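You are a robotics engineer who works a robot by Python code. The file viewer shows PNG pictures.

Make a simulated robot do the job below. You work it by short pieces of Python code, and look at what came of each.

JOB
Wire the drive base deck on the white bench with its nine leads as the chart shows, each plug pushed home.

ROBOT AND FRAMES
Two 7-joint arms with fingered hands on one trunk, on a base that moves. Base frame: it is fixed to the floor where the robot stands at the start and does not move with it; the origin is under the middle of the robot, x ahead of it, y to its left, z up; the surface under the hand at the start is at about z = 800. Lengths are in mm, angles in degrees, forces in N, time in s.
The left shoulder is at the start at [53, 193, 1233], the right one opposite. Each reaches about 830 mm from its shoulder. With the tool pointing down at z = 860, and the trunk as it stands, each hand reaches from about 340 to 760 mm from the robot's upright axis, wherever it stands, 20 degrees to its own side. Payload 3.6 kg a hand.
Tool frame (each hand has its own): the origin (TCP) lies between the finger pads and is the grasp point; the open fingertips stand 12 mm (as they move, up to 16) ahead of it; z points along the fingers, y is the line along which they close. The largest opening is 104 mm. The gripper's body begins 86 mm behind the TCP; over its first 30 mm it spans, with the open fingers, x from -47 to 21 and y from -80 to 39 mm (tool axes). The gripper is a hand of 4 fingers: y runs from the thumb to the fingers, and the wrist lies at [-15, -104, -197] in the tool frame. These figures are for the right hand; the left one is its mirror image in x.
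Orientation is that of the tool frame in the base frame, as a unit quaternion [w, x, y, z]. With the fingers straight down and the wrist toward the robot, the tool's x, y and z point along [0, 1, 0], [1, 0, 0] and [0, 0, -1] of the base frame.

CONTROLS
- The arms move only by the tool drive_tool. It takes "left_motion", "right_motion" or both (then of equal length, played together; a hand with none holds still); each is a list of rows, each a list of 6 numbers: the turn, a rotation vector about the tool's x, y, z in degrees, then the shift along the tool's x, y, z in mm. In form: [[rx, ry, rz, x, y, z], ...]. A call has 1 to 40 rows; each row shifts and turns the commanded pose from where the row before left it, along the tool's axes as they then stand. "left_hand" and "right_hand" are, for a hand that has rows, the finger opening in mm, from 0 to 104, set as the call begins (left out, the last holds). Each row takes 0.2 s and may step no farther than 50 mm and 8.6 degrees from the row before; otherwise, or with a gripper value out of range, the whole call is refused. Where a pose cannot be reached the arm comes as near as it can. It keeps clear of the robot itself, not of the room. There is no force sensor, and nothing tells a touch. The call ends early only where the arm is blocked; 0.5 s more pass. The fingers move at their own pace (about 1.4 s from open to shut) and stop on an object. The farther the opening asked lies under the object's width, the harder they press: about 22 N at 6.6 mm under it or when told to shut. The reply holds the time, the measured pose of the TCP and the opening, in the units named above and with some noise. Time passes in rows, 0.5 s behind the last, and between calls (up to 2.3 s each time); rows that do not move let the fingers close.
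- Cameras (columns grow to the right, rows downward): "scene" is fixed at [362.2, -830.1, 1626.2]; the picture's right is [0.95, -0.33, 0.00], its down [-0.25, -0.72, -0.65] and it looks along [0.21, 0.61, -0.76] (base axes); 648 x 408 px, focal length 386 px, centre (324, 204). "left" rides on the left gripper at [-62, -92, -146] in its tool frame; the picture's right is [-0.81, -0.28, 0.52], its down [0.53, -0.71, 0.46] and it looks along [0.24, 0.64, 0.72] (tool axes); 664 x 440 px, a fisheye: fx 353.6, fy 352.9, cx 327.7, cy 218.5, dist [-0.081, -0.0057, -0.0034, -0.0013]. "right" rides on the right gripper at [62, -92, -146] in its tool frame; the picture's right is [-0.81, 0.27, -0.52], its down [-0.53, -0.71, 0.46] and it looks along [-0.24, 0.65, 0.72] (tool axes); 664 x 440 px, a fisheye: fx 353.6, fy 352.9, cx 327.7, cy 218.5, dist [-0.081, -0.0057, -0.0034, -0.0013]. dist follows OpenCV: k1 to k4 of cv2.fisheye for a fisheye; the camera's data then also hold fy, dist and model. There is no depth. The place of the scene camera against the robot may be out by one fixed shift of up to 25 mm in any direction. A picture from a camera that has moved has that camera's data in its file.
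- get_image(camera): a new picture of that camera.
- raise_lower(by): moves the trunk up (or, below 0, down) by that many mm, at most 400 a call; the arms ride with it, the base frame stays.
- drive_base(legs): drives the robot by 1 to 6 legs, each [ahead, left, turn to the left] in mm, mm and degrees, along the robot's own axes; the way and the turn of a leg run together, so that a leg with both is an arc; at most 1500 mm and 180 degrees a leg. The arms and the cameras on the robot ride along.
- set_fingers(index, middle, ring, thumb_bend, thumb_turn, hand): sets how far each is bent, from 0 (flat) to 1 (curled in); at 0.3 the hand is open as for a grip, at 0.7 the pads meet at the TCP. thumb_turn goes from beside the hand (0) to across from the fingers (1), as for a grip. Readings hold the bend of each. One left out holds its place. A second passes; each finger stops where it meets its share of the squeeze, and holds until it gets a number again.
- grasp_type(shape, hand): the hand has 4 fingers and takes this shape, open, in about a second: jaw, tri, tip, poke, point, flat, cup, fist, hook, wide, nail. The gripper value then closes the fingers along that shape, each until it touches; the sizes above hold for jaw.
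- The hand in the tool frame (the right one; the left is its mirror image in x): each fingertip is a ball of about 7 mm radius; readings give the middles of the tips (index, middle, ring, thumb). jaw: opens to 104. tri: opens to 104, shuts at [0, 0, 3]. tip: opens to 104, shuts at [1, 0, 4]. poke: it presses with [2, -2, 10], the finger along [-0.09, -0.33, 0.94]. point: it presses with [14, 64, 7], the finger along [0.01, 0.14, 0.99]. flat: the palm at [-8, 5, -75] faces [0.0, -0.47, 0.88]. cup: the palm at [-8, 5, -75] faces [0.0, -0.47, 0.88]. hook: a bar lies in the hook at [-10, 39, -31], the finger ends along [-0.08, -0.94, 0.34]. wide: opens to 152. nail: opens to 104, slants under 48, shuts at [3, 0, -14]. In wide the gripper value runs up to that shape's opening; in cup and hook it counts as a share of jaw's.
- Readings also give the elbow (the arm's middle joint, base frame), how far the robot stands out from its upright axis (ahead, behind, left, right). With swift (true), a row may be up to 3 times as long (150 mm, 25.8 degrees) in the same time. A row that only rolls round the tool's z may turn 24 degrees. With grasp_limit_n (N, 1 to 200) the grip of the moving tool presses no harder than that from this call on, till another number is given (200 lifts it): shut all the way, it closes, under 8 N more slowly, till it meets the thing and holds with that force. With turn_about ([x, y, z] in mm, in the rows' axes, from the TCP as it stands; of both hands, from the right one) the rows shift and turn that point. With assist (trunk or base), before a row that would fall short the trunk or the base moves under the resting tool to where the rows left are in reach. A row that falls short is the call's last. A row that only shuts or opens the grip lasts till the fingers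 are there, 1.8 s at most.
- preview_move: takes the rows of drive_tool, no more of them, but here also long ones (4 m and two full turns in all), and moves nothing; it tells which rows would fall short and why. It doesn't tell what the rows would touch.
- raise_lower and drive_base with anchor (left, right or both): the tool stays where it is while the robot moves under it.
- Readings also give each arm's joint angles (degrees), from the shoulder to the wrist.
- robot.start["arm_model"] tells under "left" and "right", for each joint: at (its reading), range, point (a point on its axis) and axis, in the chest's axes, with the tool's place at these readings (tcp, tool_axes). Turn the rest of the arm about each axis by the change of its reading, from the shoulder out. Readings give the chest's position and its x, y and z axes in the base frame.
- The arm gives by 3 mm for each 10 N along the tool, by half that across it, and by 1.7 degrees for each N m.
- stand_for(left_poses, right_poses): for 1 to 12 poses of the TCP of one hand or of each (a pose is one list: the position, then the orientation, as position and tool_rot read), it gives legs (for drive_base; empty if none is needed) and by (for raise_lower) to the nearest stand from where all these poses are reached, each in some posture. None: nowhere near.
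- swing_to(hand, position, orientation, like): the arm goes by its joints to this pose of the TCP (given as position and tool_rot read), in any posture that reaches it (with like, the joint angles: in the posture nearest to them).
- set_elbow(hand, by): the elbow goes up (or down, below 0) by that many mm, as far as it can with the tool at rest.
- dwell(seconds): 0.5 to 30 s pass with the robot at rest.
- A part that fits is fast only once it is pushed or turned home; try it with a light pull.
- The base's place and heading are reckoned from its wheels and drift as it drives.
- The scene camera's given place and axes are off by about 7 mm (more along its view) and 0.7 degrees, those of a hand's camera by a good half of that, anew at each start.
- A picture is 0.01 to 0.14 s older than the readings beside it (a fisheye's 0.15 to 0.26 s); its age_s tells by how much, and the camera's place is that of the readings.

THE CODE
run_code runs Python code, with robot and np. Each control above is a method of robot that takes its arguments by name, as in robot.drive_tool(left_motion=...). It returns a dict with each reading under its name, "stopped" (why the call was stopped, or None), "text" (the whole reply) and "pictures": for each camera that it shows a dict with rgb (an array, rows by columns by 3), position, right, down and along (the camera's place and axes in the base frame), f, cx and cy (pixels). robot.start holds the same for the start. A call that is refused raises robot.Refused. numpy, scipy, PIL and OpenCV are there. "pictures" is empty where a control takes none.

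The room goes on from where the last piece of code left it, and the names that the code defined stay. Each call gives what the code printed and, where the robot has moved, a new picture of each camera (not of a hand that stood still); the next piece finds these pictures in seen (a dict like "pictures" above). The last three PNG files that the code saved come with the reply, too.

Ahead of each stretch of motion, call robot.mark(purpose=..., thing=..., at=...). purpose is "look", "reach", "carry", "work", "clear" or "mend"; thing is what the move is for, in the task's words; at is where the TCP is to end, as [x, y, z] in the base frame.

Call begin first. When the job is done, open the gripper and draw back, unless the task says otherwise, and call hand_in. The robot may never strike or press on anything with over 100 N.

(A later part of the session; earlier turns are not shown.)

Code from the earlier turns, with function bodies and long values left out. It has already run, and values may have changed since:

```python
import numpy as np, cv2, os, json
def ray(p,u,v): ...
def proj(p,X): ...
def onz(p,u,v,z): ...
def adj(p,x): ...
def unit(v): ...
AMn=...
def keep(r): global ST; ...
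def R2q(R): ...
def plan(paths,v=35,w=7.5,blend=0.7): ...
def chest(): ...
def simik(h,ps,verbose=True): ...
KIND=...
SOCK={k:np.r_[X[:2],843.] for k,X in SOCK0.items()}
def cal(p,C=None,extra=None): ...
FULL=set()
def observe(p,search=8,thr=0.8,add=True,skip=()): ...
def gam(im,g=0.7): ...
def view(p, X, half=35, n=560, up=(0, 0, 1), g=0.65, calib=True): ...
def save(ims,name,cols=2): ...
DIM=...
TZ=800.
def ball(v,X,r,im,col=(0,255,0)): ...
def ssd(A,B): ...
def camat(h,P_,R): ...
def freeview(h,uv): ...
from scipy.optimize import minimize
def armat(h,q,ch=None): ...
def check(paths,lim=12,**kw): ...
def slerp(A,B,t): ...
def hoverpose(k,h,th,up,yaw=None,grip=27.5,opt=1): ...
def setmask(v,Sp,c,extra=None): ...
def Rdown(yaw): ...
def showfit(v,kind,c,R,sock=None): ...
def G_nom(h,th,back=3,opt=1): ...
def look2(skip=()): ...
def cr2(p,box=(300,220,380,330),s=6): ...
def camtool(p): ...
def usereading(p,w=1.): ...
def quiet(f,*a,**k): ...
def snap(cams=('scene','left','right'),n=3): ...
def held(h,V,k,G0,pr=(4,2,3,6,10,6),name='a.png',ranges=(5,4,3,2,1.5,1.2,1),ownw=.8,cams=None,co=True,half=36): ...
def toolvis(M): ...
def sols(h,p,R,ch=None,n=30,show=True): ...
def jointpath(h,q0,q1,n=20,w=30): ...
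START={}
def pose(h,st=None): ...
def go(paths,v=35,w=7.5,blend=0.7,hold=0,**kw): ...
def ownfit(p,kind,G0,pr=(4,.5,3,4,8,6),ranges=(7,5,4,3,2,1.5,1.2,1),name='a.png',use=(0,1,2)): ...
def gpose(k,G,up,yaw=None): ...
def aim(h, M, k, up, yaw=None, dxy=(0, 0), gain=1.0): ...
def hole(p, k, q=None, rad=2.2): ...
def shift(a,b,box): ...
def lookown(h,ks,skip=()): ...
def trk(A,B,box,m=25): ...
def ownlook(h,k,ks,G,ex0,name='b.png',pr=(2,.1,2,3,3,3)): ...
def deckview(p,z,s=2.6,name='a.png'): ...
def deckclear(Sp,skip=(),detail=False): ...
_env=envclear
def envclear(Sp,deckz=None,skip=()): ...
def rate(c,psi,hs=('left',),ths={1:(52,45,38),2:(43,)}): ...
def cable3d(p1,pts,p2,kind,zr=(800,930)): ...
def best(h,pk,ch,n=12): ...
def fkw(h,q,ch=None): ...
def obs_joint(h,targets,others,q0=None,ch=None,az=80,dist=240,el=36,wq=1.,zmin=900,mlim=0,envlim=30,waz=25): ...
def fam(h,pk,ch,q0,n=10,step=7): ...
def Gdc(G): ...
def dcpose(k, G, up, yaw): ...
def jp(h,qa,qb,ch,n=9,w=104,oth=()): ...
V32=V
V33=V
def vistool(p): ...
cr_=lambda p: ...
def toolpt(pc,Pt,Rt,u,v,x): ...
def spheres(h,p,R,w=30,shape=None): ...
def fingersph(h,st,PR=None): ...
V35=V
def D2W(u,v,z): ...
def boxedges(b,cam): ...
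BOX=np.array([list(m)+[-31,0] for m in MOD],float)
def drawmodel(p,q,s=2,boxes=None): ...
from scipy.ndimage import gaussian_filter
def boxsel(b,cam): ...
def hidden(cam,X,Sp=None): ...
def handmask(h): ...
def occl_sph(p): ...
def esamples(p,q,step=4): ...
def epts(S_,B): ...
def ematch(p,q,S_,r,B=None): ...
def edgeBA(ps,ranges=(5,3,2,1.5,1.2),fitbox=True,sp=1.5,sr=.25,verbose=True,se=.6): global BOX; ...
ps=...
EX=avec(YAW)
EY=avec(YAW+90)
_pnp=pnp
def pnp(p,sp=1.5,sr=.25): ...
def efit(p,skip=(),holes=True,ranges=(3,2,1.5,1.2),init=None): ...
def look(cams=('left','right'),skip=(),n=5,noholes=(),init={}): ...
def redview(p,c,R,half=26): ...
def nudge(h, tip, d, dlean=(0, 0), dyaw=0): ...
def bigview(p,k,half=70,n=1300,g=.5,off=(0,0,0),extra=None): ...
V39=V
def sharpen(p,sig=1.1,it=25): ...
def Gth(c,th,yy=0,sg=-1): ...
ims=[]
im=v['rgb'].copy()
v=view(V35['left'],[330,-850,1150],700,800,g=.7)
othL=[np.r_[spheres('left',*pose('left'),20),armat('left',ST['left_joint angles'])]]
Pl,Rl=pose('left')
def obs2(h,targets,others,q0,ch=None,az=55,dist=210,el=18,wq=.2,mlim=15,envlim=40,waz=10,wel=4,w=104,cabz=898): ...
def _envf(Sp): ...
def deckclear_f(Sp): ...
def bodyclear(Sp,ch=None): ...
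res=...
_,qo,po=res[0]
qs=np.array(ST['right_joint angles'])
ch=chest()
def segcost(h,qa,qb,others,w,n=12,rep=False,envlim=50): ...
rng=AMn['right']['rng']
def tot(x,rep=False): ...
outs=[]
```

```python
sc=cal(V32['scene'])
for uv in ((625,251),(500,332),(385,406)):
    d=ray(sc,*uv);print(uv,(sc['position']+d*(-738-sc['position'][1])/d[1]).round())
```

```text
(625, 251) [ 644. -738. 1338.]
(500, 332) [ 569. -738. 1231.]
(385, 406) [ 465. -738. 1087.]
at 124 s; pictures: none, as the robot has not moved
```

```python
RK=np.array([[450,0],[450,1105],[635,1350],[950,1350]],float)
def rackdist(Sp):
    P=Sp[:,[0,2]];ds=[];ins=np.ones(len(P),bool)
    for a,b in zip(RK[:-1],RK[1:]):
        t=np.clip((P-a)@(b-a)/((b-a)@(b-a)),0,1);ds.append(np.linalg.norm(P-a-t[:,None]*(b-a),axis=1));ins&=((b-a)[0]*(P-a)[:,1]-(b-a)[1]*(P-a)[:,0])<0
    d=np.where(ins,0,np.min(ds,0));return float((np.hypot(d,np.maximum(Sp[:,1]+736,0))-Sp[:,3]).min())
_envf0=_envf;_env0=_env
def _envf(Sp): d=_envf0(Sp);d['poster']=rackdist(Sp);return d
def _env(Sp,deckz=None): d=_env0(Sp,deckz);d['poster']=round(rackdist(Sp));return d
def tot(x,rep=False):
    qm=x*10;return segcost('right',qs,qm,othL,40,rep=rep,envlim=45)+segcost('right',qm,qo,othL,40,rep=rep,envlim=45)+np.sum((np.maximum(0,4-np.minimum(qm-rng[:,0],rng[:,1]-qm))/2)**2)+(max(0,12-abs(qm[1]-90))/4)**2
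outs=[]
for q0 in ([40,110,0,140,5,-52,80],[55,72,-15,140,5,-52,80],[20,125,25,140,5,-52,80]):
    o=minimize(tot,np.array(q0)/10,method='BFGS',options=dict(eps=1e-3,maxiter=40));print(o.fun,(o.x*10).round());tot(o.x,True);outs.append(o)
```

```text
28.278599440321074 [ 25.  20.  41. 141. 121. -14. -29.]
dev 131 sink 0 env/deck/other/body [[14, -2, 40, 26, 28, 40, 48, 45, 50, 46, 41, 44], [75, 102, 153, 216, 272, 322, 359, 394, 432, 410, 342, 269], [268, 360, 420, 459, 470, 470, 466, 457, 444, 427, 408, 386], [177, 194, 208, 218, 224, 219, 212, 205, 197, 189, 179, 160]] [[647.0, -285.0, 930.0], [685.0, -436.0, 1005.0], [670.0, -524.0, 1086.0], [639.0, -558.0, 1166.0], [603.0, -570.0, 1253.0], [553.0, -589.0, 1339.0]]
dev 133 sink 0 env/deck/other/body [[44, 39, 57, 75, 74, 74, 76, 78, 81, 85, 90, 74], [269, 249, 230, 214, 200, 175, 148, 126, 87, 43, 20, 22], [386, 382, 378, 374, 370, 366, 295, 228, 175, 139, 113, 74], [160, 156, 152, 150, 148, 147, 148, 150, 153, 155, 159, 160]] [[523.0, -605.0, 1373.0], [639.0, -507.0, 1303.0], [709.0, -364.0, 1212.0], [723.0, -228.0, 1104.0], [703.0, -138.0, 1000.0], [678.0, -96.0, 925.0]]
28.67315934233521 [ 31.  31.  32. 143.  51. -35. -10.]
dev 133 sink 0 env/deck/other/body [[14, -1, 38, 33, 35, 42, 51, 42, 44, 45, 35, 36], [75, 103, 165, 241, 310, 365, 404, 421, 425, 424, 366, 298], [268, 362, 420, 461, 469, 471, 469, 463, 453, 440, 425, 407], [177, 192, 204, 213, 219, 222, 222, 220, 215, 207, 197, 184]] [[647.0, -285.0, 930.0], [712.0, -442.0, 1024.0], [711.0, -560.0, 1113.0], [681.0, -626.0, 1174.0], [655.0, -639.0, 1222.0], [637.0, -613.0, 1282.0]]
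dev 131 sink 0 env/deck/other/body [[36, 33, 47, 68, 49, 39, 42, 56, 77, 88, 92, 74], [298, 276, 256, 237, 221, 195, 161, 136, 112, 69, 25, 22], [407, 402, 396, 391, 385, 379, 324, 265, 210, 164, 127, 74], [184, 190, 194, 190, 183, 178, 173, 169, 166, 164, 163, 160]] [[623.0, -591.0, 1323.0], [711.0, -528.0, 1242.0], [764.0, -422.0, 1157.0], [772.0, -301.0, 1075.0], [743.0, -192.0, 1001.0], [693.0, -112.0, 934.0]]
28.25515213242061 [ 25.  20.  41. 141. 122. -14. -26.]
dev 132 sink 0 env/deck/other/body [[14, -1, 41, 26, 28, 40, 47, 45, 50, 46, 41, 44], [75, 102, 153, 216, 273, 323, 359, 395, 433, 408, 341, 267], [268, 361, 421, 460, 470, 470, 466, 457, 444, 427, 407, 385], [177, 194, 208, 218, 225, 219, 213, 206, 198, 189, 179, 159]] [[647.0, -285.0, 930.0], [685.0, -436.0, 1005.0], [669.0, -524.0, 1086.0], [639.0, -557.0, 1167.0], [602.0, -569.0, 1256.0], [550.0, -588.0, 1341.0]]
dev 134 sink 0 env/deck/other/body [[44, 39, 58, 75, 74, 75, 76, 78, 81, 85, 90, 74], [267, 247, 229, 213, 199, 174, 148, 126, 87, 43, 20, 22], [385, 382, 378, 374, 370, 366, 295, 227, 174, 137, 113, 74], [159, 155, 152, 150, 148, 147, 148, 150, 153, 155, 159, 160]] [[520.0, -604.0, 1375.0], [637.0, -506.0, 1306.0], [708.0, -363.0, 1215.0], [722.0, -226.0, 1107.0], [703.0, -136.0, 1001.0], [678.0, -95.0, 926.0]]
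at 124 s; pictures: none, as the robot has not moved
```

```python
def tot2(x,rep=False):
    a,b=x[:7]*10,x[7:]*10;J=segcost('right',qs,a,othL,40,n=9,rep=rep,envlim=45)+segcost('right',a,b,othL,40,n=9,rep=rep,envlim=45)+segcost('right',b,qo,othL,40,n=11,rep=rep,envlim=45)
    for qm in (a,b): J+=np.sum((np.maximum(0,4-np.minimum(qm-rng[:,0],rng[:,1]-qm))/2)**2)+(max(0,12-abs(qm[1]-90))/4)**2+(max(0,20-abs(qm[5]))/4)**2
    return J
outs=[]
for q0 in ([-35,143,50,135,15,-52,95, 20,60,-10,140,0,-50,70],[-30,140,50,140,15,-52,95, 0,45,10,140,-10,-50,60]):
    o=minimize(tot2,np.array(q0)/10,method='BFGS',options=dict(eps=1e-3,maxiter=45));print(o.fun,(o.x*10).round());tot2(o.x,True);outs.append(o)
```

```text
15.59333074480155 [ 79. 143.   8. 140.  57. -20.  75.   7.  51.  -5. 141. -38. -20.  98.]
dev 130 sink 0 env/deck/other/body [[14, 29, 80, 103, 116, 147, 196, 259, 308], [75, 143, 208, 287, 373, 460, 542, 568, 566], [268, 316, 354, 377, 399, 418, 435, 444, 441], [177, 173, 162, 125, 95, 77, 59, 37, 33]] [[647.0, -285.0, 930.0], [701.0, -333.0, 1094.0], [691.0, -390.0, 1266.0], [615.0, -444.0, 1416.0], [490.0, -482.0, 1516.0]]
dev 75 sink 0 env/deck/other/body [[308, 276, 246, 181, 119, 67, 34, 33, 69], [566, 559, 545, 518, 465, 407, 353, 305, 257], [441, 456, 467, 472, 470, 460, 446, 427, 404], [33, 63, 97, 132, 160, 165, 168, 167, 164]] [[490.0, -482.0, 1516.0], [574.0, -479.0, 1441.0], [632.0, -473.0, 1339.0], [652.0, -465.0, 1224.0], [633.0, -458.0, 1113.0]]
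dev 79 sink 0 env/deck/other/body [[69, 75, 84, 100, 84, 73, 74, 78, 77, 80, 74], [257, 223, 186, 145, 113, 92, 75, 61, 40, 24, 22], [404, 401, 392, 376, 333, 288, 243, 201, 161, 114, 74], [164, 183, 187, 182, 172, 165, 161, 160, 161, 159, 160]] [[633.0, -458.0, 1113.0], [673.0, -428.0, 1044.0], [696.0, -352.0, 986.0], [698.0, -252.0, 946.0], [683.0, -156.0, 920.0], [665.0, -84.0, 904.0]]
14.904596678084781 [ 52. 143.  22. 140. 130. -39.   0. -17.  16.  33. 140.  77. -21.  62.]
dev 78 sink 0 env/deck/other/body [[14, 23, 58, 110, 164, 193, 229, 254, 266], [75, 126, 161, 213, 272, 331, 385, 423, 455], [268, 308, 340, 355, 369, 382, 394, 404, 412], [177, 172, 167, 138, 108, 83, 62, 42, 32]] [[647.0, -285.0, 930.0], [662.0, -353.0, 1031.0], [636.0, -414.0, 1138.0], [577.0, -450.0, 1231.0], [502.0, -454.0, 1297.0]]
dev 69 sink 0 env/deck/other/body [[266, 266, 197, 132, 79, 43, 43, 48, 56], [455, 435, 417, 403, 391, 376, 356, 333, 314], [412, 429, 444, 443, 452, 453, 433, 409, 381], [32, 56, 87, 123, 155, 175, 193, 151, 71]] [[502.0, -454.0, 1297.0], [530.0, -418.0, 1272.0], [560.0, -429.0, 1250.0], [584.0, -493.0, 1193.0], [554.0, -585.0, 1083.0]]
dev 55 sink 1 env/deck/other/body [[56, 89, 107, 87, 74, 74, 78, 77, 73, 73, 74], [314, 249, 185, 135, 109, 91, 54, 34, 25, 24, 22], [381, 375, 370, 365, 292, 224, 168, 126, 101, 93, 74], [71, 58, 51, 51, 56, 67, 82, 101, 123, 147, 160]] [[554.0, -585.0, 1083.0], [623.0, -469.0, 1009.0], [659.0, -318.0, 966.0], [658.0, -187.0, 936.0], [652.0, -111.0, 910.0], [665.0, -84.0, 904.0]]
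at 124 s; pictures: none, as the robot has not moved
```

```python
def plen(qa,qb):
    T=np.array([fkw('right',qa*(1-t)+qb*t,ch)[0] for t in np.linspace(0,1,6)]);return np.linalg.norm(np.diff(T,axis=0),axis=1).sum()
def tot2(x,rep=False):
    a,b=x[:7]*10,x[7:]*10;J=segcost('right',qs,a,othL,40,n=7,rep=rep,envlim=32)+segcost('right',a,b,othL,40,n=11,rep=rep,envlim=36)+segcost('right',b,qo,othL,40,n=11,rep=rep,envlim=36)
    for qm in (a,b): J+=np.sum((np.maximum(0,3-np.minimum(qm-rng[:,0],rng[:,1]-qm))/2)**2)+(max(0,12-abs(qm[1]-90))/4)**2+(max(0,25-abs(qm[5]))/4)**2
    return J+(plen(qs,a)+plen(a,b)+plen(b,qo))/120+(np.abs(a-qs).sum()+np.abs(b-a).sum()+np.abs(qo-b).sum())/120
o=minimize(tot2,np.array([-25,143,45,140,15,-52,95, 15,60,-5,141,-20,-40,85])/10,method='BFGS',options=dict(eps=1e-3,maxiter=50));print(o.fun,(o.x*10).round());tot2(o.x,True);qa_,qb_=o.x[:7]*10,o.x[7:]*10
```

```text
18.752127187108336 [ -4. 144.  10. 141.  21. -25. 105.  -4.  28.   1. 141.   9. -25. 104.]
dev 9 sink 0 env/deck/other/body [[14, 15, 32, 63, 103, 120, 127], [75, 93, 109, 128, 154, 184, 210], [268, 286, 311, 343, 364, 381, 397], [177, 172, 168, 165, 162, 156, 145]] [[647.0, -285.0, 930.0], [639.0, -332.0, 965.0], [625.0, -398.0, 1001.0], [597.0, -462.0, 1041.0]]
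dev 9 sink 0 env/deck/other/body [[127, 98, 74, 55, 41, 32, 34, 54, 78, 106, 136], [210, 216, 216, 214, 212, 209, 207, 205, 205, 206, 210], [397, 410, 421, 431, 439, 444, 447, 447, 434, 416, 395], [145, 151, 157, 163, 167, 171, 173, 174, 174, 168, 111]] [[597.0, -462.0, 1041.0], [600.0, -467.0, 1044.0], [602.0, -469.0, 1043.0], [602.0, -468.0, 1041.0], [603.0, -462.0, 1041.0], [606.0, -454.0, 1046.0]]
dev 30 sink 0 env/deck/other/body [[136, 123, 102, 88, 81, 79, 81, 75, 73, 76, 74], [210, 172, 142, 121, 102, 74, 48, 33, 26, 25, 22], [395, 389, 345, 296, 247, 202, 162, 131, 109, 96, 74], [111, 102, 96, 95, 97, 103, 112, 124, 139, 151, 160]] [[606.0, -454.0, 1046.0], [641.0, -372.0, 995.0], [657.0, -272.0, 960.0], [656.0, -180.0, 935.0], [653.0, -116.0, 915.0], [665.0, -84.0, 904.0]]
at 124 s; pictures: none, as the robot has not moved
```

```python
def swing(h,q):
    p_,R=fkw(h,q);r=keep(robot.swing_to(hand=h,position=p_.tolist(),orientation=list(map(float,R2q(R))),like=[float(x) for x in q]));START.pop(h,None)
    print('stopped',r.get('stopped'),'q',np.round(ST[h+'_joint angles']),'pos',ST[h+'_position'],'elbow',ST[h+'_elbow'],'t',ST['t']);return r
robot.mark(purpose='look',thing='red plug tip at LEFT DRIVE DC',at=po[0].round().tolist())
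r=swing('right',qa_)
if not r.get('stopped') and np.abs(np.array(ST['right_joint angles'])-qa_).max()<12:
    ch=chest();segcost('right',np.array(ST['right_joint angles']),qb_,othL,104,n=11,rep=True)
    r=swing('right',qb_)
print(ST['left_position'],ST['left_gripper_width'],ST['chest position'])
```

```text
stopped None q [ -4. 142.  11. 141.  23. -26. 102.] pos [597.1, -461.5, 1040.9] elbow [371.0, -674.9, 1440.0] t 126.5
dev 10 sink 1 env/deck/other/body [[124, 95, 72, 53, 40, 31, 35, 54, 78, 106, 136], [212, 219, 215, 210, 204, 199, 195, 193, 194, 197, 203], [397, 410, 422, 431, 439, 444, 445, 436, 427, 416, 395], [145, 151, 157, 163, 167, 171, 173, 174, 174, 168, 111]] [[598.0, -461.0, 1041.0], [601.0, -467.0, 1043.0], [602.0, -470.0, 1042.0], [602.0, -469.0, 1040.0], [603.0, -463.0, 1040.0], [606.0, -454.0, 1045.0]]
Traceback (most recent call last):
  File "code141", line 8, in <module>
    r=swing('right',qb_)
  File "code141", line 2, in swing
    p_,R=fkw(h,q);r=keep(robot.swing_to(hand=h,position=p_.tolist(),orientation=list(map(float,R2q(R))),like=[float(x) for x in q]));START.pop(h,None)
                         ~~~~~~~~~~~~~~^^^^^^^^^^^^^^^^^^^^^^^^^^^^^^^^^^^^^^^^^^^^^^^^^^^^^^^^^^^^^^^^^^^^^^^^^^^^^^^^^^^^^^^^^^^^
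Refused: it found no way there; nothing moved
at 127 s; pictures: scene, right
```

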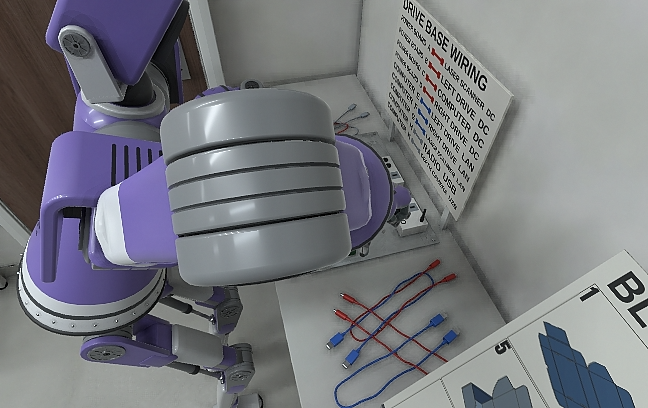

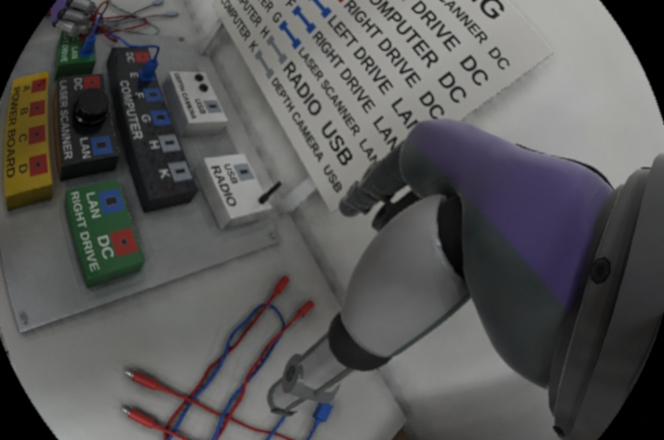

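```python
V40=snap(('right','scene'),4)
r=keep(robot.set_elbow(hand='right',by=-420));START.pop('right',None)
print(r['text'][:200]);print('stopped',r.get('stopped'),'q',np.round(ST['right_joint angles']),'pos',ST['right_position'],'elbow',ST['right_elbow'],'t',ST['t'],ST['chest position'])
```

```text
Traceback (most recent call last):
  File "code142", line 2, in <module>
    r=keep(robot.set_elbow(hand='right',by=-420));START.pop('right',None)
           ~~~~~~~~~~~~~~~^^^^^^^^^^^^^^^^^^^^^^
Refused: -420 is not a number from -400 to 400
at 127 s; pictures: none, as the robot has not moved
```

```python
r=keep(robot.set_elbow(hand='right',by=-400));START.pop('right',None)
print(r['text'][:200]);print('stopped',r.get('stopped'),'q',np.round(ST['right_joint angles']),'pos',ST['right_position'],'elbow',ST['right_elbow'],'t',ST['t'],ST['chest position'])
```

```text
t: 128.8
left_position: [618.1, 17.9, 862.8]
left_tool_rot: [0.096, 0.804, -0.128, 0.573]
left_gripper_width: 3.6
left_shape: nail
left_bend: [0.75, 1.0, 1.0, 0.5, 1.0]
left_fingertips: [[-4.1, 8.6, -
stopped None q [-64. 108.  85. 141.  55. -60.  45.] pos [596.9, -461.1, 1040.2] elbow [353.0, -774.4, 1235.7] t 128.8 [215.0, -295.4, 1238.0]
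at 129 s; pictures: scene
```

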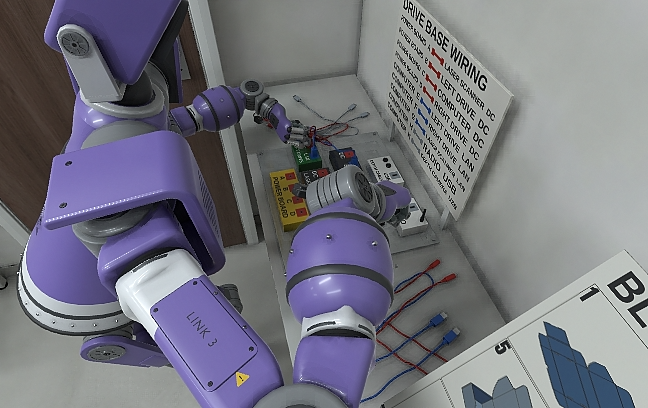

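```python
qs=np.array(ST['right_joint angles']);ch=chest()
print('direct');segcost('right',qs,qo,othL,104,n=13,rep=True)
def tot1(x,rep=False):
    a=x*10;J=segcost('right',qs,a,othL,104,n=11,rep=rep,envlim=36)+segcost('right',a,qo,othL,40,n=11,rep=rep,envlim=36)
    J+=np.sum((np.maximum(0,10-np.minimum(a-rng[:,0],rng[:,1]-a))/2)**2)+(max(0,a[1]-62)/3)**2+(max(0,25-abs(a[5]))/4)**2
    return J+(plen(qs,a)+plen(a,qo))/120+(np.abs(a-qs).sum()+np.abs(qo-a).sum())/120
o=minimize(tot1,np.array([-10,55,15,132,20,-50,50])/10,method='BFGS',options=dict(eps=1e-3,maxiter=50));print(o.fun,(o.x*10).round());tot1(o.x,True);qb_=o.x*10
```

```text
direct
dev 329 sink 135 env/deck/other/body [[50, 39, 21, -6, -35, -35, -15, -11, -17, -18, -11, 9, 56], [211, 254, 325, 334, 326, 298, 248, 177, 93, 20, -9, -11, 7], [398, 455, 471, 469, 464, 455, 443, 429, 414, 329, 240, 166, 77], [146, 196, 220, 239, 253, 261, 250, 215, 187, 168, 160, 162, 160]] [[598.0, -462.0, 1040.0], [634.0, -643.0, 1020.0], [605.0, -753.0, 950.0], [598.0, -721.0, 837.0], [649.0, -549.0, 770.0], [698.0, -308.0, 808.0], [665.0, -85.0, 906.0]]
15.824737128576922 [ 11.  38.   5. 135.  14. -25.  57.]
dev 131 sink 0 env/deck/other/body [[50, 49, 49, 48, 47, 41, 34, 32, 35, 42, 56], [211, 237, 271, 303, 317, 321, 314, 298, 274, 250, 236], [398, 428, 456, 471, 469, 464, 458, 449, 439, 427, 414], [146, 166, 184, 199, 208, 212, 214, 213, 209, 203, 179]] [[598.0, -462.0, 1040.0], [623.0, -549.0, 1058.0], [628.0, -610.0, 1065.0], [631.0, -628.0, 1060.0], [647.0, -593.0, 1058.0], [672.0, -508.0, 1088.0]]
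dev 62 sink 0 env/deck/other/body [[56, 70, 88, 91, 89, 83, 78, 76, 79, 80, 76], [259, 209, 159, 116, 92, 84, 69, 58, 38, 23, 23], [414, 407, 400, 381, 332, 282, 234, 191, 154, 113, 76], [179, 168, 158, 152, 148, 146, 147, 151, 156, 160, 160]] [[672.0, -508.0, 1088.0], [705.0, -435.0, 1020.0], [717.0, -335.0, 970.0], [708.0, -232.0, 938.0], [687.0, -145.0, 917.0], [665.0, -85.0, 906.0]]
at 129 s; pictures: none, as the robot has not moved
```

```python
try: r=swing('right',qb_)
except robot.Refused as e: print(e)
print(ST['left_position'],ST['left_gripper_width'],ST['chest position'])
```

```text
stopped None q [ 12.  63.  -8. 135. -30. -29. 116.] pos [673.1, -507.3, 1087.4] elbow [233.7, -760.2, 1081.1] t 131.9
[618.1, 18.0, 863.0] 3.6 [214.1, -294.6, 1237.1]
at 132 s; pictures: scene, right
```

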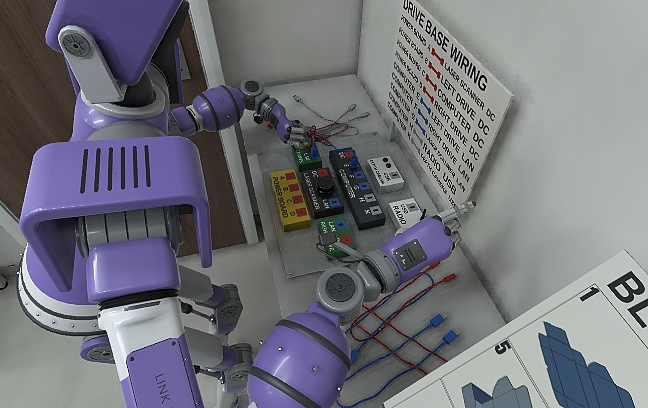

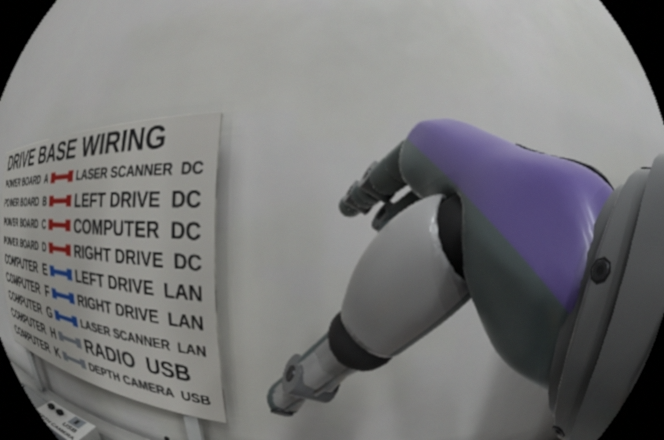

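```python
Pr,Rr=pose('right')
path={'right':[(po[0]+[8,-70,45],slerp(Rr,po[1],.8)),po]}
m,ps_=plan(path,v=38,w=7);o=simik('right',ps_['right'])
rows=[(round(rackdist(armat('right',x[0]))),round(deckclear_f(spheres('right',*pp,45)))) for x,pp in zip(o,ps_['right'])];print(rows)
ok=check(path,v=38,w=7)
if ok: r=go(path,v=38,w=7,hold=1,right_hand=40)
```

```text
right max err 0.1 q end [ 57.   6. -78.  91. -42. -41.  49.] elbow [ 413. -491.  974.] wrist [ 492. -213.  965.]
[(28, 257), (29, 253), (37, 231), (47, 206), (62, 184), (61, 165), (45, 152), (37, 135), (38, 122), (48, 109), (66, 93), (90, 70), (116, 51), (142, 35), (166, 23), (170, 21)]
right max err 0.1 q end [ 57.   6. -78.  91. -42. -41.  49.] elbow [ 413. -491.  974.] wrist [ 492. -213.  965.]
  clear {'left': 438, 'door': 432, 'back': 149, 'chart': 116, 'poster': 29, 'bench': 54, 'deck': 5} q6 max 41 worst elbow y -794
rows 15 between arms 75
right at [665.7 -84.6 903.8] err [ 1.13 -0.57  0.17] 0.38 deg w 39.9 q [ 56.   6. -78.  91. -43. -40.  48.] elbow [411.0, -490.5, 971.1] t 135.4
at 135 s; pictures: scene, right
```

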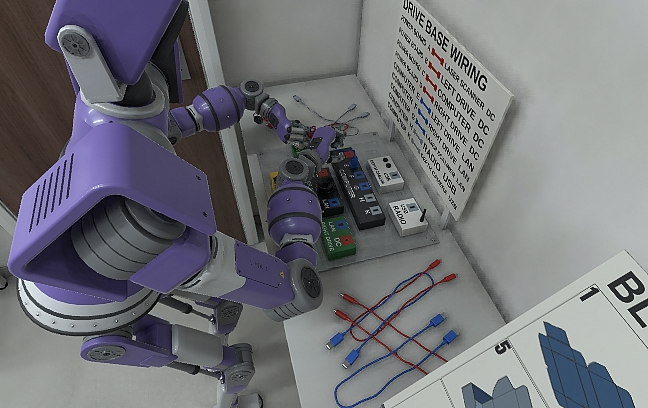

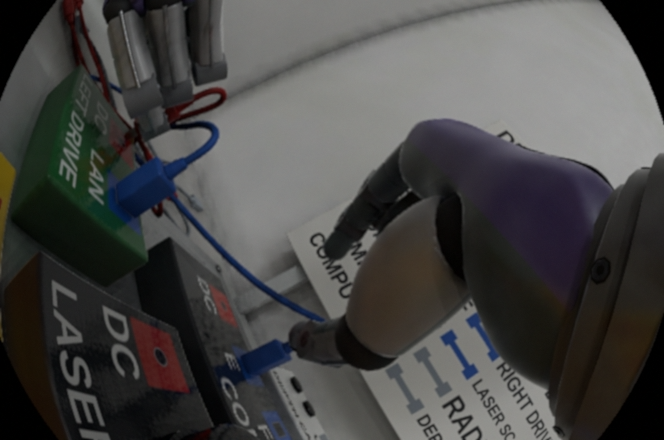

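```python
V=snap(('left',),6);V['right']=snap(('right',),12)['right'];efit(V['right'],ranges=(4,3,2,1.5,1.2));efit(V['left'],holes=False,init=V39['left']['pnp']);V41=V
Vs=dict(V);Vs['right']=sharpen(V['right'],1.0,15)
save([bigview(Vs['right'],'LDDC',45,1200,g=.5,off=(0,0,12))],'b.png',1)
M=held('left',Vs,'LDDC',Gth([-3.6,-3.5,-11],7,.03),pr=(2,1.5,2,4,6,1),co=False,half=28,ranges=(3,2,1.5,1.2,1))
```

```text
right 1 231 med 0.40 [ 0.83 -0.73 -0.24 -1.23 -1.29 -1.38] sd [0.19 0.41 0.31]
left 0 421 med 0.43 [-0.18 -0.01 -0.24  0.56 -3.6  -1.23] sd [0.3  0.26 0.13]
x [ 0.39  0.18 -0.51 -5.12  1.59  0.09] 
sd [0.08 0.08 0.07 0.46 0.28 0.92] inl [37, 46] med res 0.35
tip-socket [-1.44  0.63  1.  ] lean x,y deg [-8.73  5.81] yaw 74.0 | G [ -3.92  -3.31 -10.44] axis [-0.99 -0.06  0.15] vis-kin [-0.79 -3.54 -0.46]
at 135 s; pictures: b.png, a.png
```

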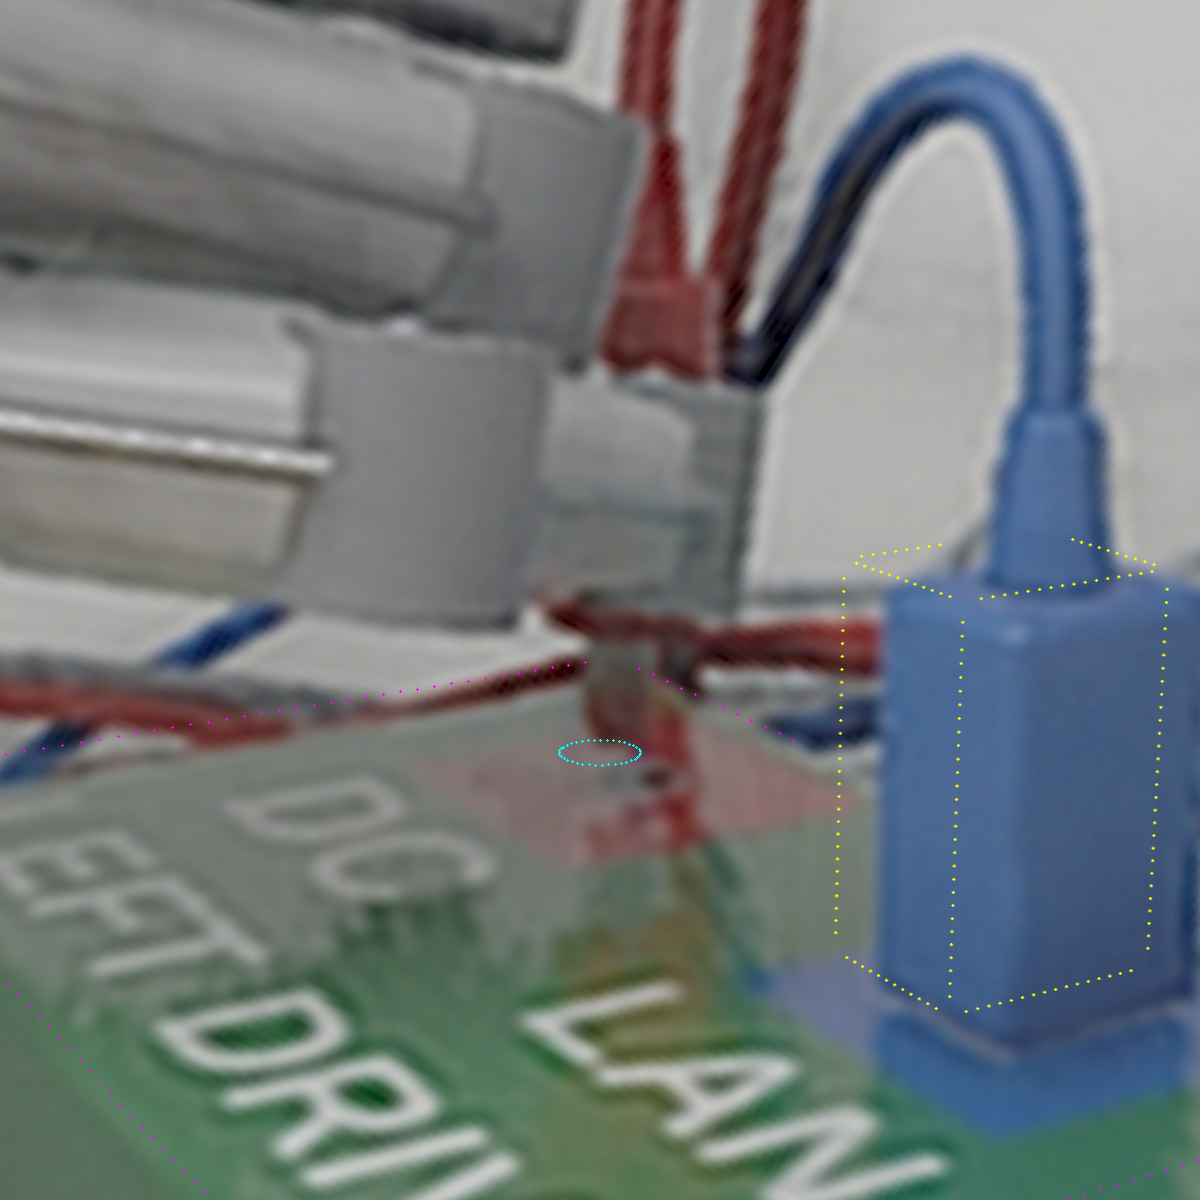

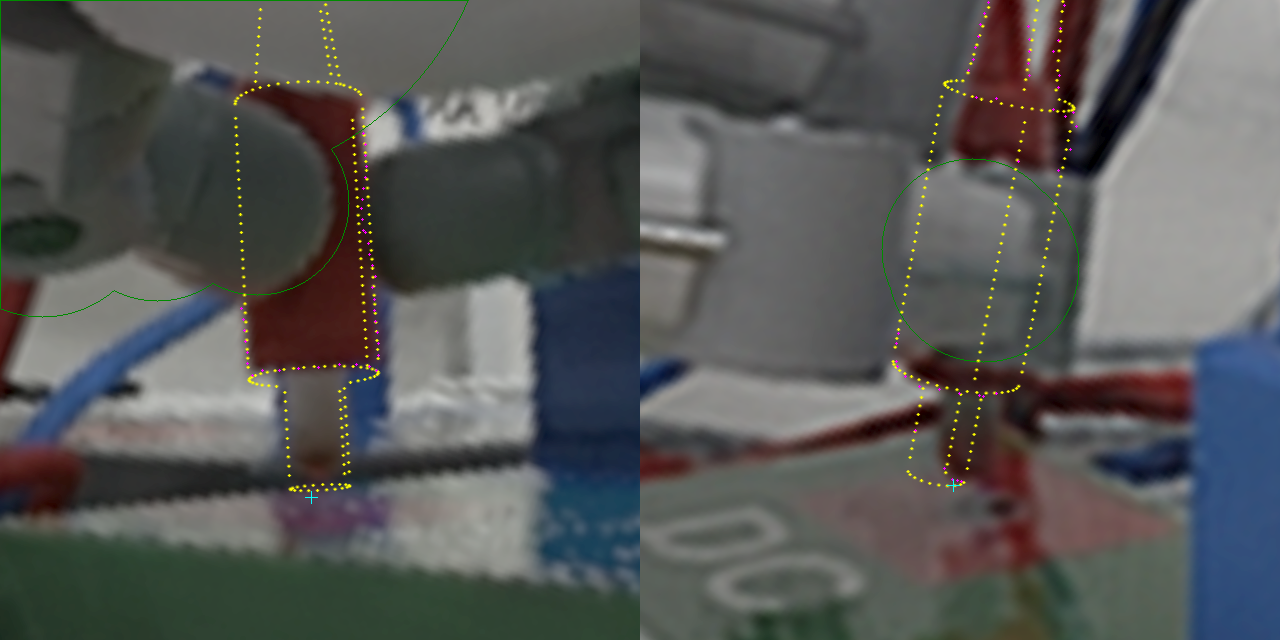

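```python
NB=7
def mkmodel():
    global BOX
    B=[b for b in BOX[:7]]
    for k,X in SOCK.items():
        q=X-SOCK['E'];u,v=q@EX,q@EY;a,b=PS_[KIND[k]];B.append([u-a,u+a,v-b,v+b,PZ,PZ])
    for k in FULL:
        if KIND[k]!='DC': q=SOCK[k]-SOCK['E'];u,v=q@EX,q@EY;D=DIM[KIND[k]];B.append([u-D['W']/2+.3,u+D['W']/2-.3,v-D['T']/2+.3,v+D['T']/2-.3,0,D['L']-.3])
    BOX=np.array(B,float)
_boxsel=boxsel
def boxsel(b,cam):
    E_=_boxsel(b,cam)
    if b[4]==b[5]: return [e for e in E_ if e[0][2]==5 and e[1][2]==5]
    if b[4]==0: return [e for e in E_ if e[0][2]==4 and e[1][2]==5]
    return E_
def hidden(cam,X,Sp=None):
    o=cam-SOCK['E'];o=np.array([o@EX,o@EY,o[2]]);D=X-SOCK['E'];D=np.c_[D@EX,D@EY,D[:,2]]-o;hid=np.zeros(len(X),bool)
    bs=[b+np.array([1,-1,1,-1,0,-.8]) for b in BOX[:7]]+[np.array([-128,-76,-92,-40,0,28.])]
    for k in FULL:
        q=SOCK[k]-SOCK['E'];D_=DIM[KIND[k]];a,b=D_['W']/2-1,D_['T']/2-1;bs+=[np.array([q@EX-a,q@EX+a,q@EY-b,q@EY+b,0,24.]),np.array([q@EX-4,q@EX+4,q@EY-4,q@EY+4,24,50.])]
    for b in bs:
        t0=(b[::2]-o)/D;t1=(b[1::2]-o)/D;a=np.minimum(t0,t1).max(1);c=np.maximum(t0,t1).min(1);hid|=(a<c)&(a<.99)&(c>0)
    if Sp is not None:
        D=X-cam;L=np.linalg.norm(D,axis=1);D=D/L[:,None]
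        for s in Sp:
            w=s[:3]-cam
            if np.linalg.norm(w)<s[3]+25: continue
            t=D@w;hid|=(t>0)&(t<L)&(w@w-t*t<(s[3]+2)**2)
    return hid
# patch sizes from well-posed earlier pictures
PS_={'DC':(13,13),'LAN':(16,15),'USB':(15,12)};PZ=-.2
good=[p for p in ps if p.get('efit') and len(p.get('obs',{}))>=8][3:]+[V32['left']]
for rg in (4,2,1.2):
    mkmodel();acc={}
    for p in good:
        q=cal(p,extra=p['pnp']);S_=esamples(p,q,2);S_=S_[(S_[:,0]>=7)&(S_[:,0]<25)];S2,U,n,w=ematch(p,q,S_,rg)
        for s,u in zip(S2,U):
            X=onz(q,*u,SOCK['E'][2]+PZ);k=list(SOCK)[int(s[0])-7];d=X-SOCK[k];ax=0 if s[1]==s[4] else 1;acc.setdefault((KIND[k],ax,int(s[1+ax])%2),[]).append(d@(EX,EY)[ax])
    print({k:round(float(np.median(v)),2) for k,v in sorted(acc.items())})
    PS_={kd:tuple((np.median(acc[kd,ax,1])-np.median(acc[kd,ax,0]))/2 for ax in (0,1)) for kd in PS_}
mkmodel()
```

```text
{('DC', 0, 0): -13.33, ('DC', 0, 1): 12.95, ('DC', 1, 0): -13.01, ('DC', 1, 1): 13.15, ('LAN', 0, 0): -15.32, ('LAN', 0, 1): 13.29, ('LAN', 1, 0): -13.2, ('LAN', 1, 1): 13.18, ('USB', 0, 0): -15.68, ('USB', 0, 1): 12.98, ('USB', 1, 0): -13.05, ('USB', 1, 1): 13.05}
{('DC', 0, 0): -12.88, ('DC', 0, 1): 12.95, ('DC', 1, 0): -13.01, ('DC', 1, 1): 13.15, ('LAN', 0, 0): -13.34, ('LAN', 0, 1): 13.22, ('LAN', 1, 0): -13.2, ('LAN', 1, 1): 13.18, ('USB', 0, 0): -13.12, ('USB', 0, 1): 12.99, ('USB', 1, 0): -13.05, ('USB', 1, 1): 13.07}
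{('DC', 0, 0): -12.85, ('DC', 0, 1): 12.93, ('DC', 1, 0): -13.01, ('DC', 1, 1): 13.15, ('LAN', 0, 0): -13.21, ('LAN', 0, 1): 13.14, ('LAN', 1, 0): -13.2, ('LAN', 1, 1): 13.17, ('USB', 0, 0): -12.92, ('USB', 0, 1): 12.91, ('USB', 1, 0): -13.05, ('USB', 1, 1): 13.08}
at 135 s; pictures: none, as the robot has not moved
```

```python
def ecoarse(p,ex,rad=5.,step=.7):
    if 'sm' not in p: p['sm']=gaussian_filter(p['rgb'].astype(float),(.5,.5,0))
    b=cal(p);q=adj(b,ex);S_=esamples(p,q,5);X,X2=epts(S_,BOX);U=proj(q,X);t=proj(q,X2)-U;t/=np.linalg.norm(t,axis=1)[:,None];n=np.c_[-t[:,1],t[:,0]]
    gx=gaussian_filter(p['sm'],(1,1,0),order=(0,1,0));gy=gaussian_filter(p['sm'],(1,1,0),order=(1,0,0));J=[proj(adj(q,np.r_[0,0,0,e]),X)-U for e in np.eye(3)]
    g=np.arange(-rad,rad+.01,step);best=[]
    T=np.array(np.meshgrid(g,g,g)).reshape(3,-1).T;T=T[np.linalg.norm(T,axis=1)<=rad+.1]
    P=U[None]+np.einsum('tk,knj->tnj',T,np.array(J));xi=P[...,0].round().astype(int).clip(0,663);yi=P[...,1].round().astype(int).clip(0,439)
    sc=np.minimum(np.linalg.norm(gx[yi,xi]*n[None,:,0,None]+gy[yi,xi]*n[None,:,1,None],axis=-1),10).mean(1);i=np.argmax(sc*(1-.002*np.sum(T**2,1)))
    return ex+np.r_[0,0,0,T[i]]
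def efit(p,skip=(),holes=True,ranges=(2.5,1.8,1.3,1.2),init=None,rad=5):
    p['efit']=False
    if holes: observe(p,5,thr=.8,add=False,skip=skip)
    else: p['obs']={}
    p['pnp']=np.zeros(6) if init is None else np.array(init,float)
    if len(p['obs'])>=4: quiet(_pnp,p)
    else: p['pnp']=ecoarse(p,p['pnp'],rad)
    edgeBA([p],ranges=ranges,fitbox=False,sp=2.,sr=.2)
def look(cams=('left','right'),skip=(),n=6,noholes=(),init={}):
    V=snap(cams,n)
    for c in cams: efit(V[c],skip,c not in noholes,init=init.get(c))
    return V
V=V41;efit(V['right'],rad=6);efit(V['left'],holes=False)
Vs=dict(V);Vs['right']=sharpen(V['right'],1.0,15)
save([bigview(Vs['right'],'LDDC',45,1000,g=.5,off=(0,0,12))[200:],bigview(Vs['left'],'LDDC',60,1000,g=.5,off=(0,0,12))[200:]],'b.png',2)
M=held('left',Vs,'LDDC',Gth([-3.6,-3.,-11],12,.0),pr=(2,1.5,2,4,6,1),co=False,half=28,ranges=(3,2,1.5,1.2,1))
```

```text
right 1 567 med 0.44 [ 0.42  0.02 -0.24 -0.77  3.45  2.23] sd [0.1  0.12 0.17]
left 0 629 med 0.56 [-0.12  0.09 -0.02 -0.19 -3.12 -0.72] sd [0.29 0.24 0.13]
x [-0.38 -0.52 -0.24  0.58  2.06 -0.04] 
sd [0.07 0.09 0.07 0.53 0.29 0.9 ] inl [41, 48] med res 0.35
tip-socket [-0.25 -0.32  1.71] lean x,y deg [-4.99  0.34] yaw 75.2 | G [ -3.18  -3.52 -10.85] axis [-0.97  0.01  0.24] vis-kin [-0.96 -2.59 -0.31]
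at 135 s; pictures: b.png, a.png
```

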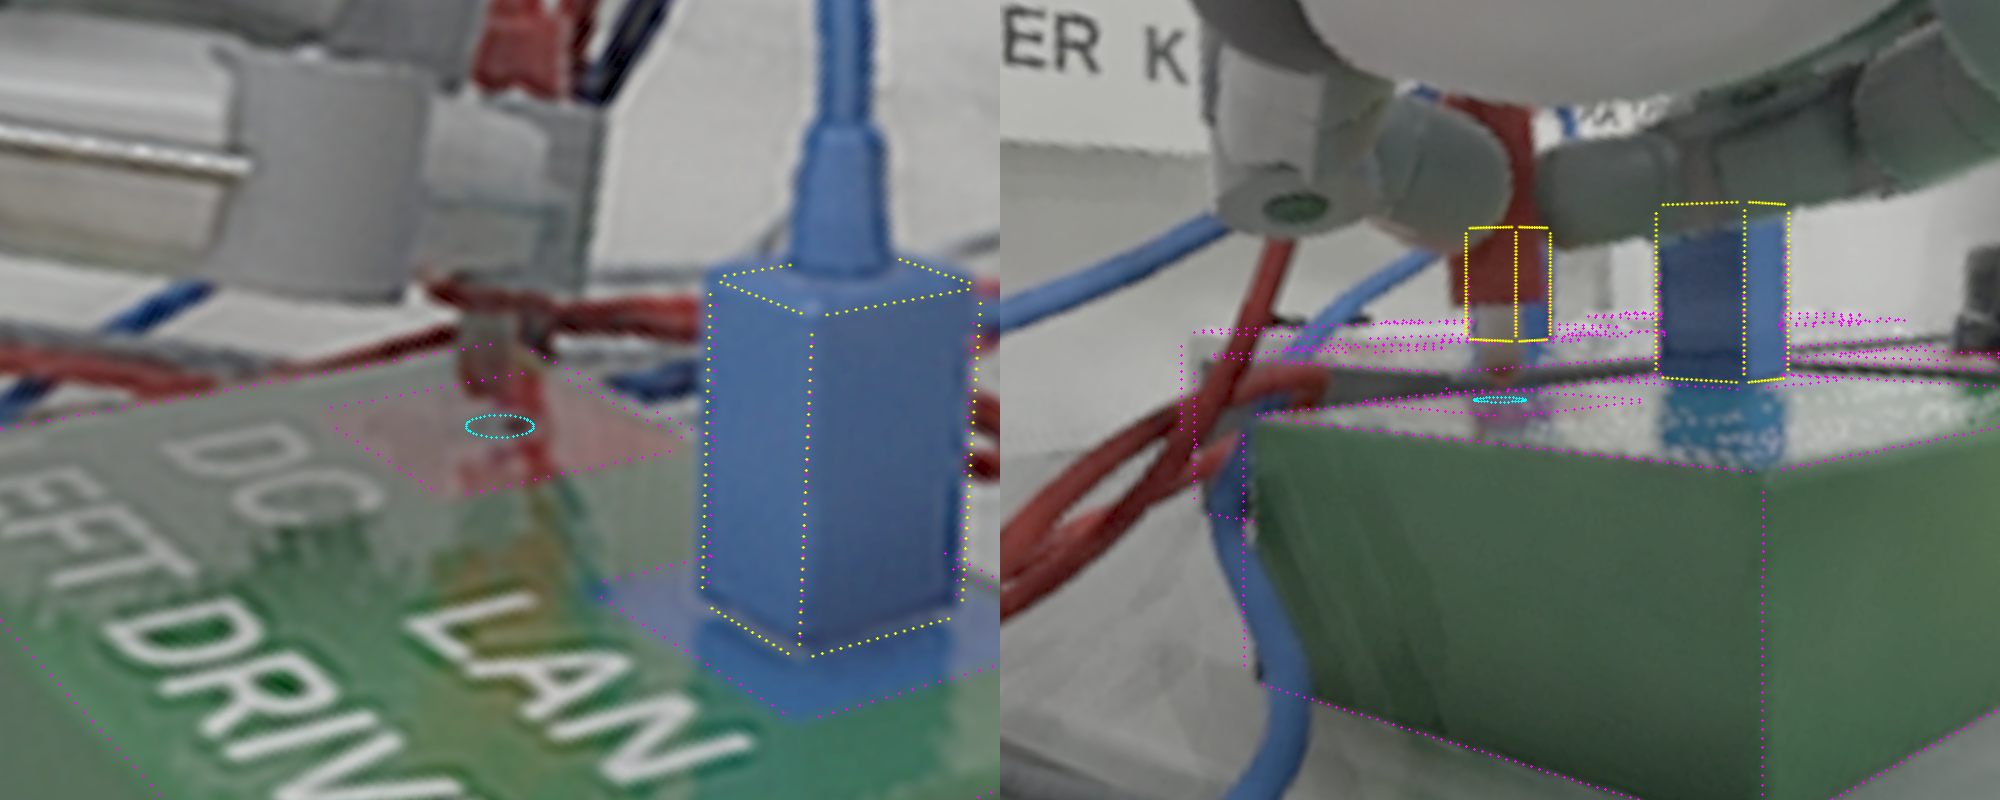

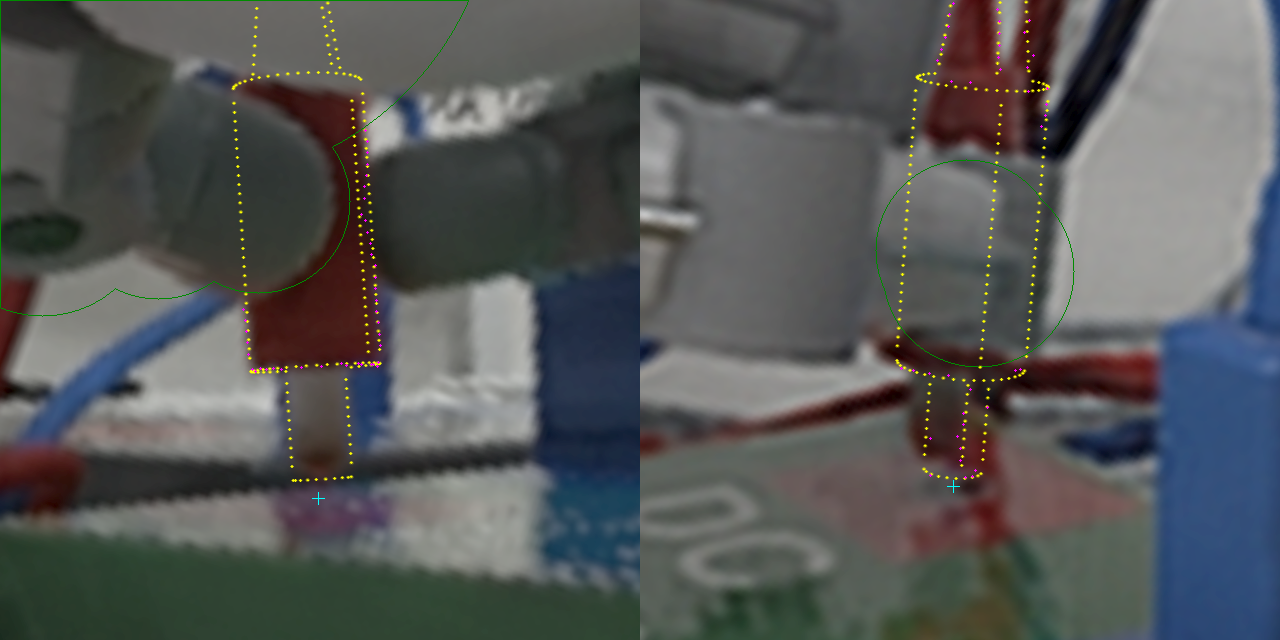

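```python
START['left']=(toolvis(M),M['R']@M['G'][1].T)
t1=nudge('left',M['tip']+[-.7,1.5,0],[1.0,-1.25,-.3],(3.5,-1.2))
robot.mark(purpose='work',thing='press red plug into LEFT DRIVE DC',at=(t1[0]+[0,0,-12]).round().tolist())
r=go({'left':[t1]},v=2,w=1.5,hold=1)
def both(k,h='left',init=None,half=26,n=8,noholes=('left',),name='a.png',off=(0,0,14)):
    V=look(n=n,noholes=noholes,skip=(k,),init={c:init[c]['pnp'] for c in init} if init else {});ims=[]
    for c in V:
        pp=sharpen(V[c],1.0,12) if c=='right' else V[c];v=view(cal(pp,extra=pp['pnp']),SOCK[k]+off,half,780,calib=False,g=.5);im=v['rgb'].copy();D=DIM[KIND[k]]
        t=np.linspace(0,6.28,30);O=SOCK[k]+(3.1*np.c_[np.cos(t),np.sin(t),0*t] if KIND[k]=='DC' else np.array([a*EX*D['w']/2+b*EY*D['t']/2 for a in np.linspace(-1,1,9) for b in np.linspace(-1,1,7) if max(abs(a),abs(b))==1]))
        for u in np.r_[proj(v,O),proj(v,SOCK[k]+np.arange(0,45,2.)[:,None]*[0,0,1])]: cv2.circle(im,(int(round(u[0])),int(round(u[1]))),1,(0,255,255),-1)
        print(c,'picture right',v['right'].round(2),'elev %.0f'%-np.degrees(np.arcsin(v['along'][2])),'px/mm %.1f'%(390/half));ims.append(im)
    save(ims,name);return V
V42=both('LDDC',init=V41)
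```

```text
left at [619.   17.1 863. ] err [ 2.31  2.68 -0.17] 0.22 deg w 3.6 q [  12.   28.   23.   87.  108.  -78. -169.] elbow [210.8, 58.2, 959.2] t 136.7
left 0 610 med 0.56 [-0.11  0.14 -0.04 -1.12 -3.59 -0.05] sd [0.27 0.24 0.11]
right 0 547 med 0.48 [-0.11  0.04 -0.07 -1.05  3.63  1.56] sd [0.1  0.13 0.17]
left picture right [-0.78 -0.63  0.  ] elev -3 px/mm 15.0
right picture right [ 0.83 -0.56  0.  ] elev 15 px/mm 15.0
at 137 s; pictures: scene, left, a.png
```

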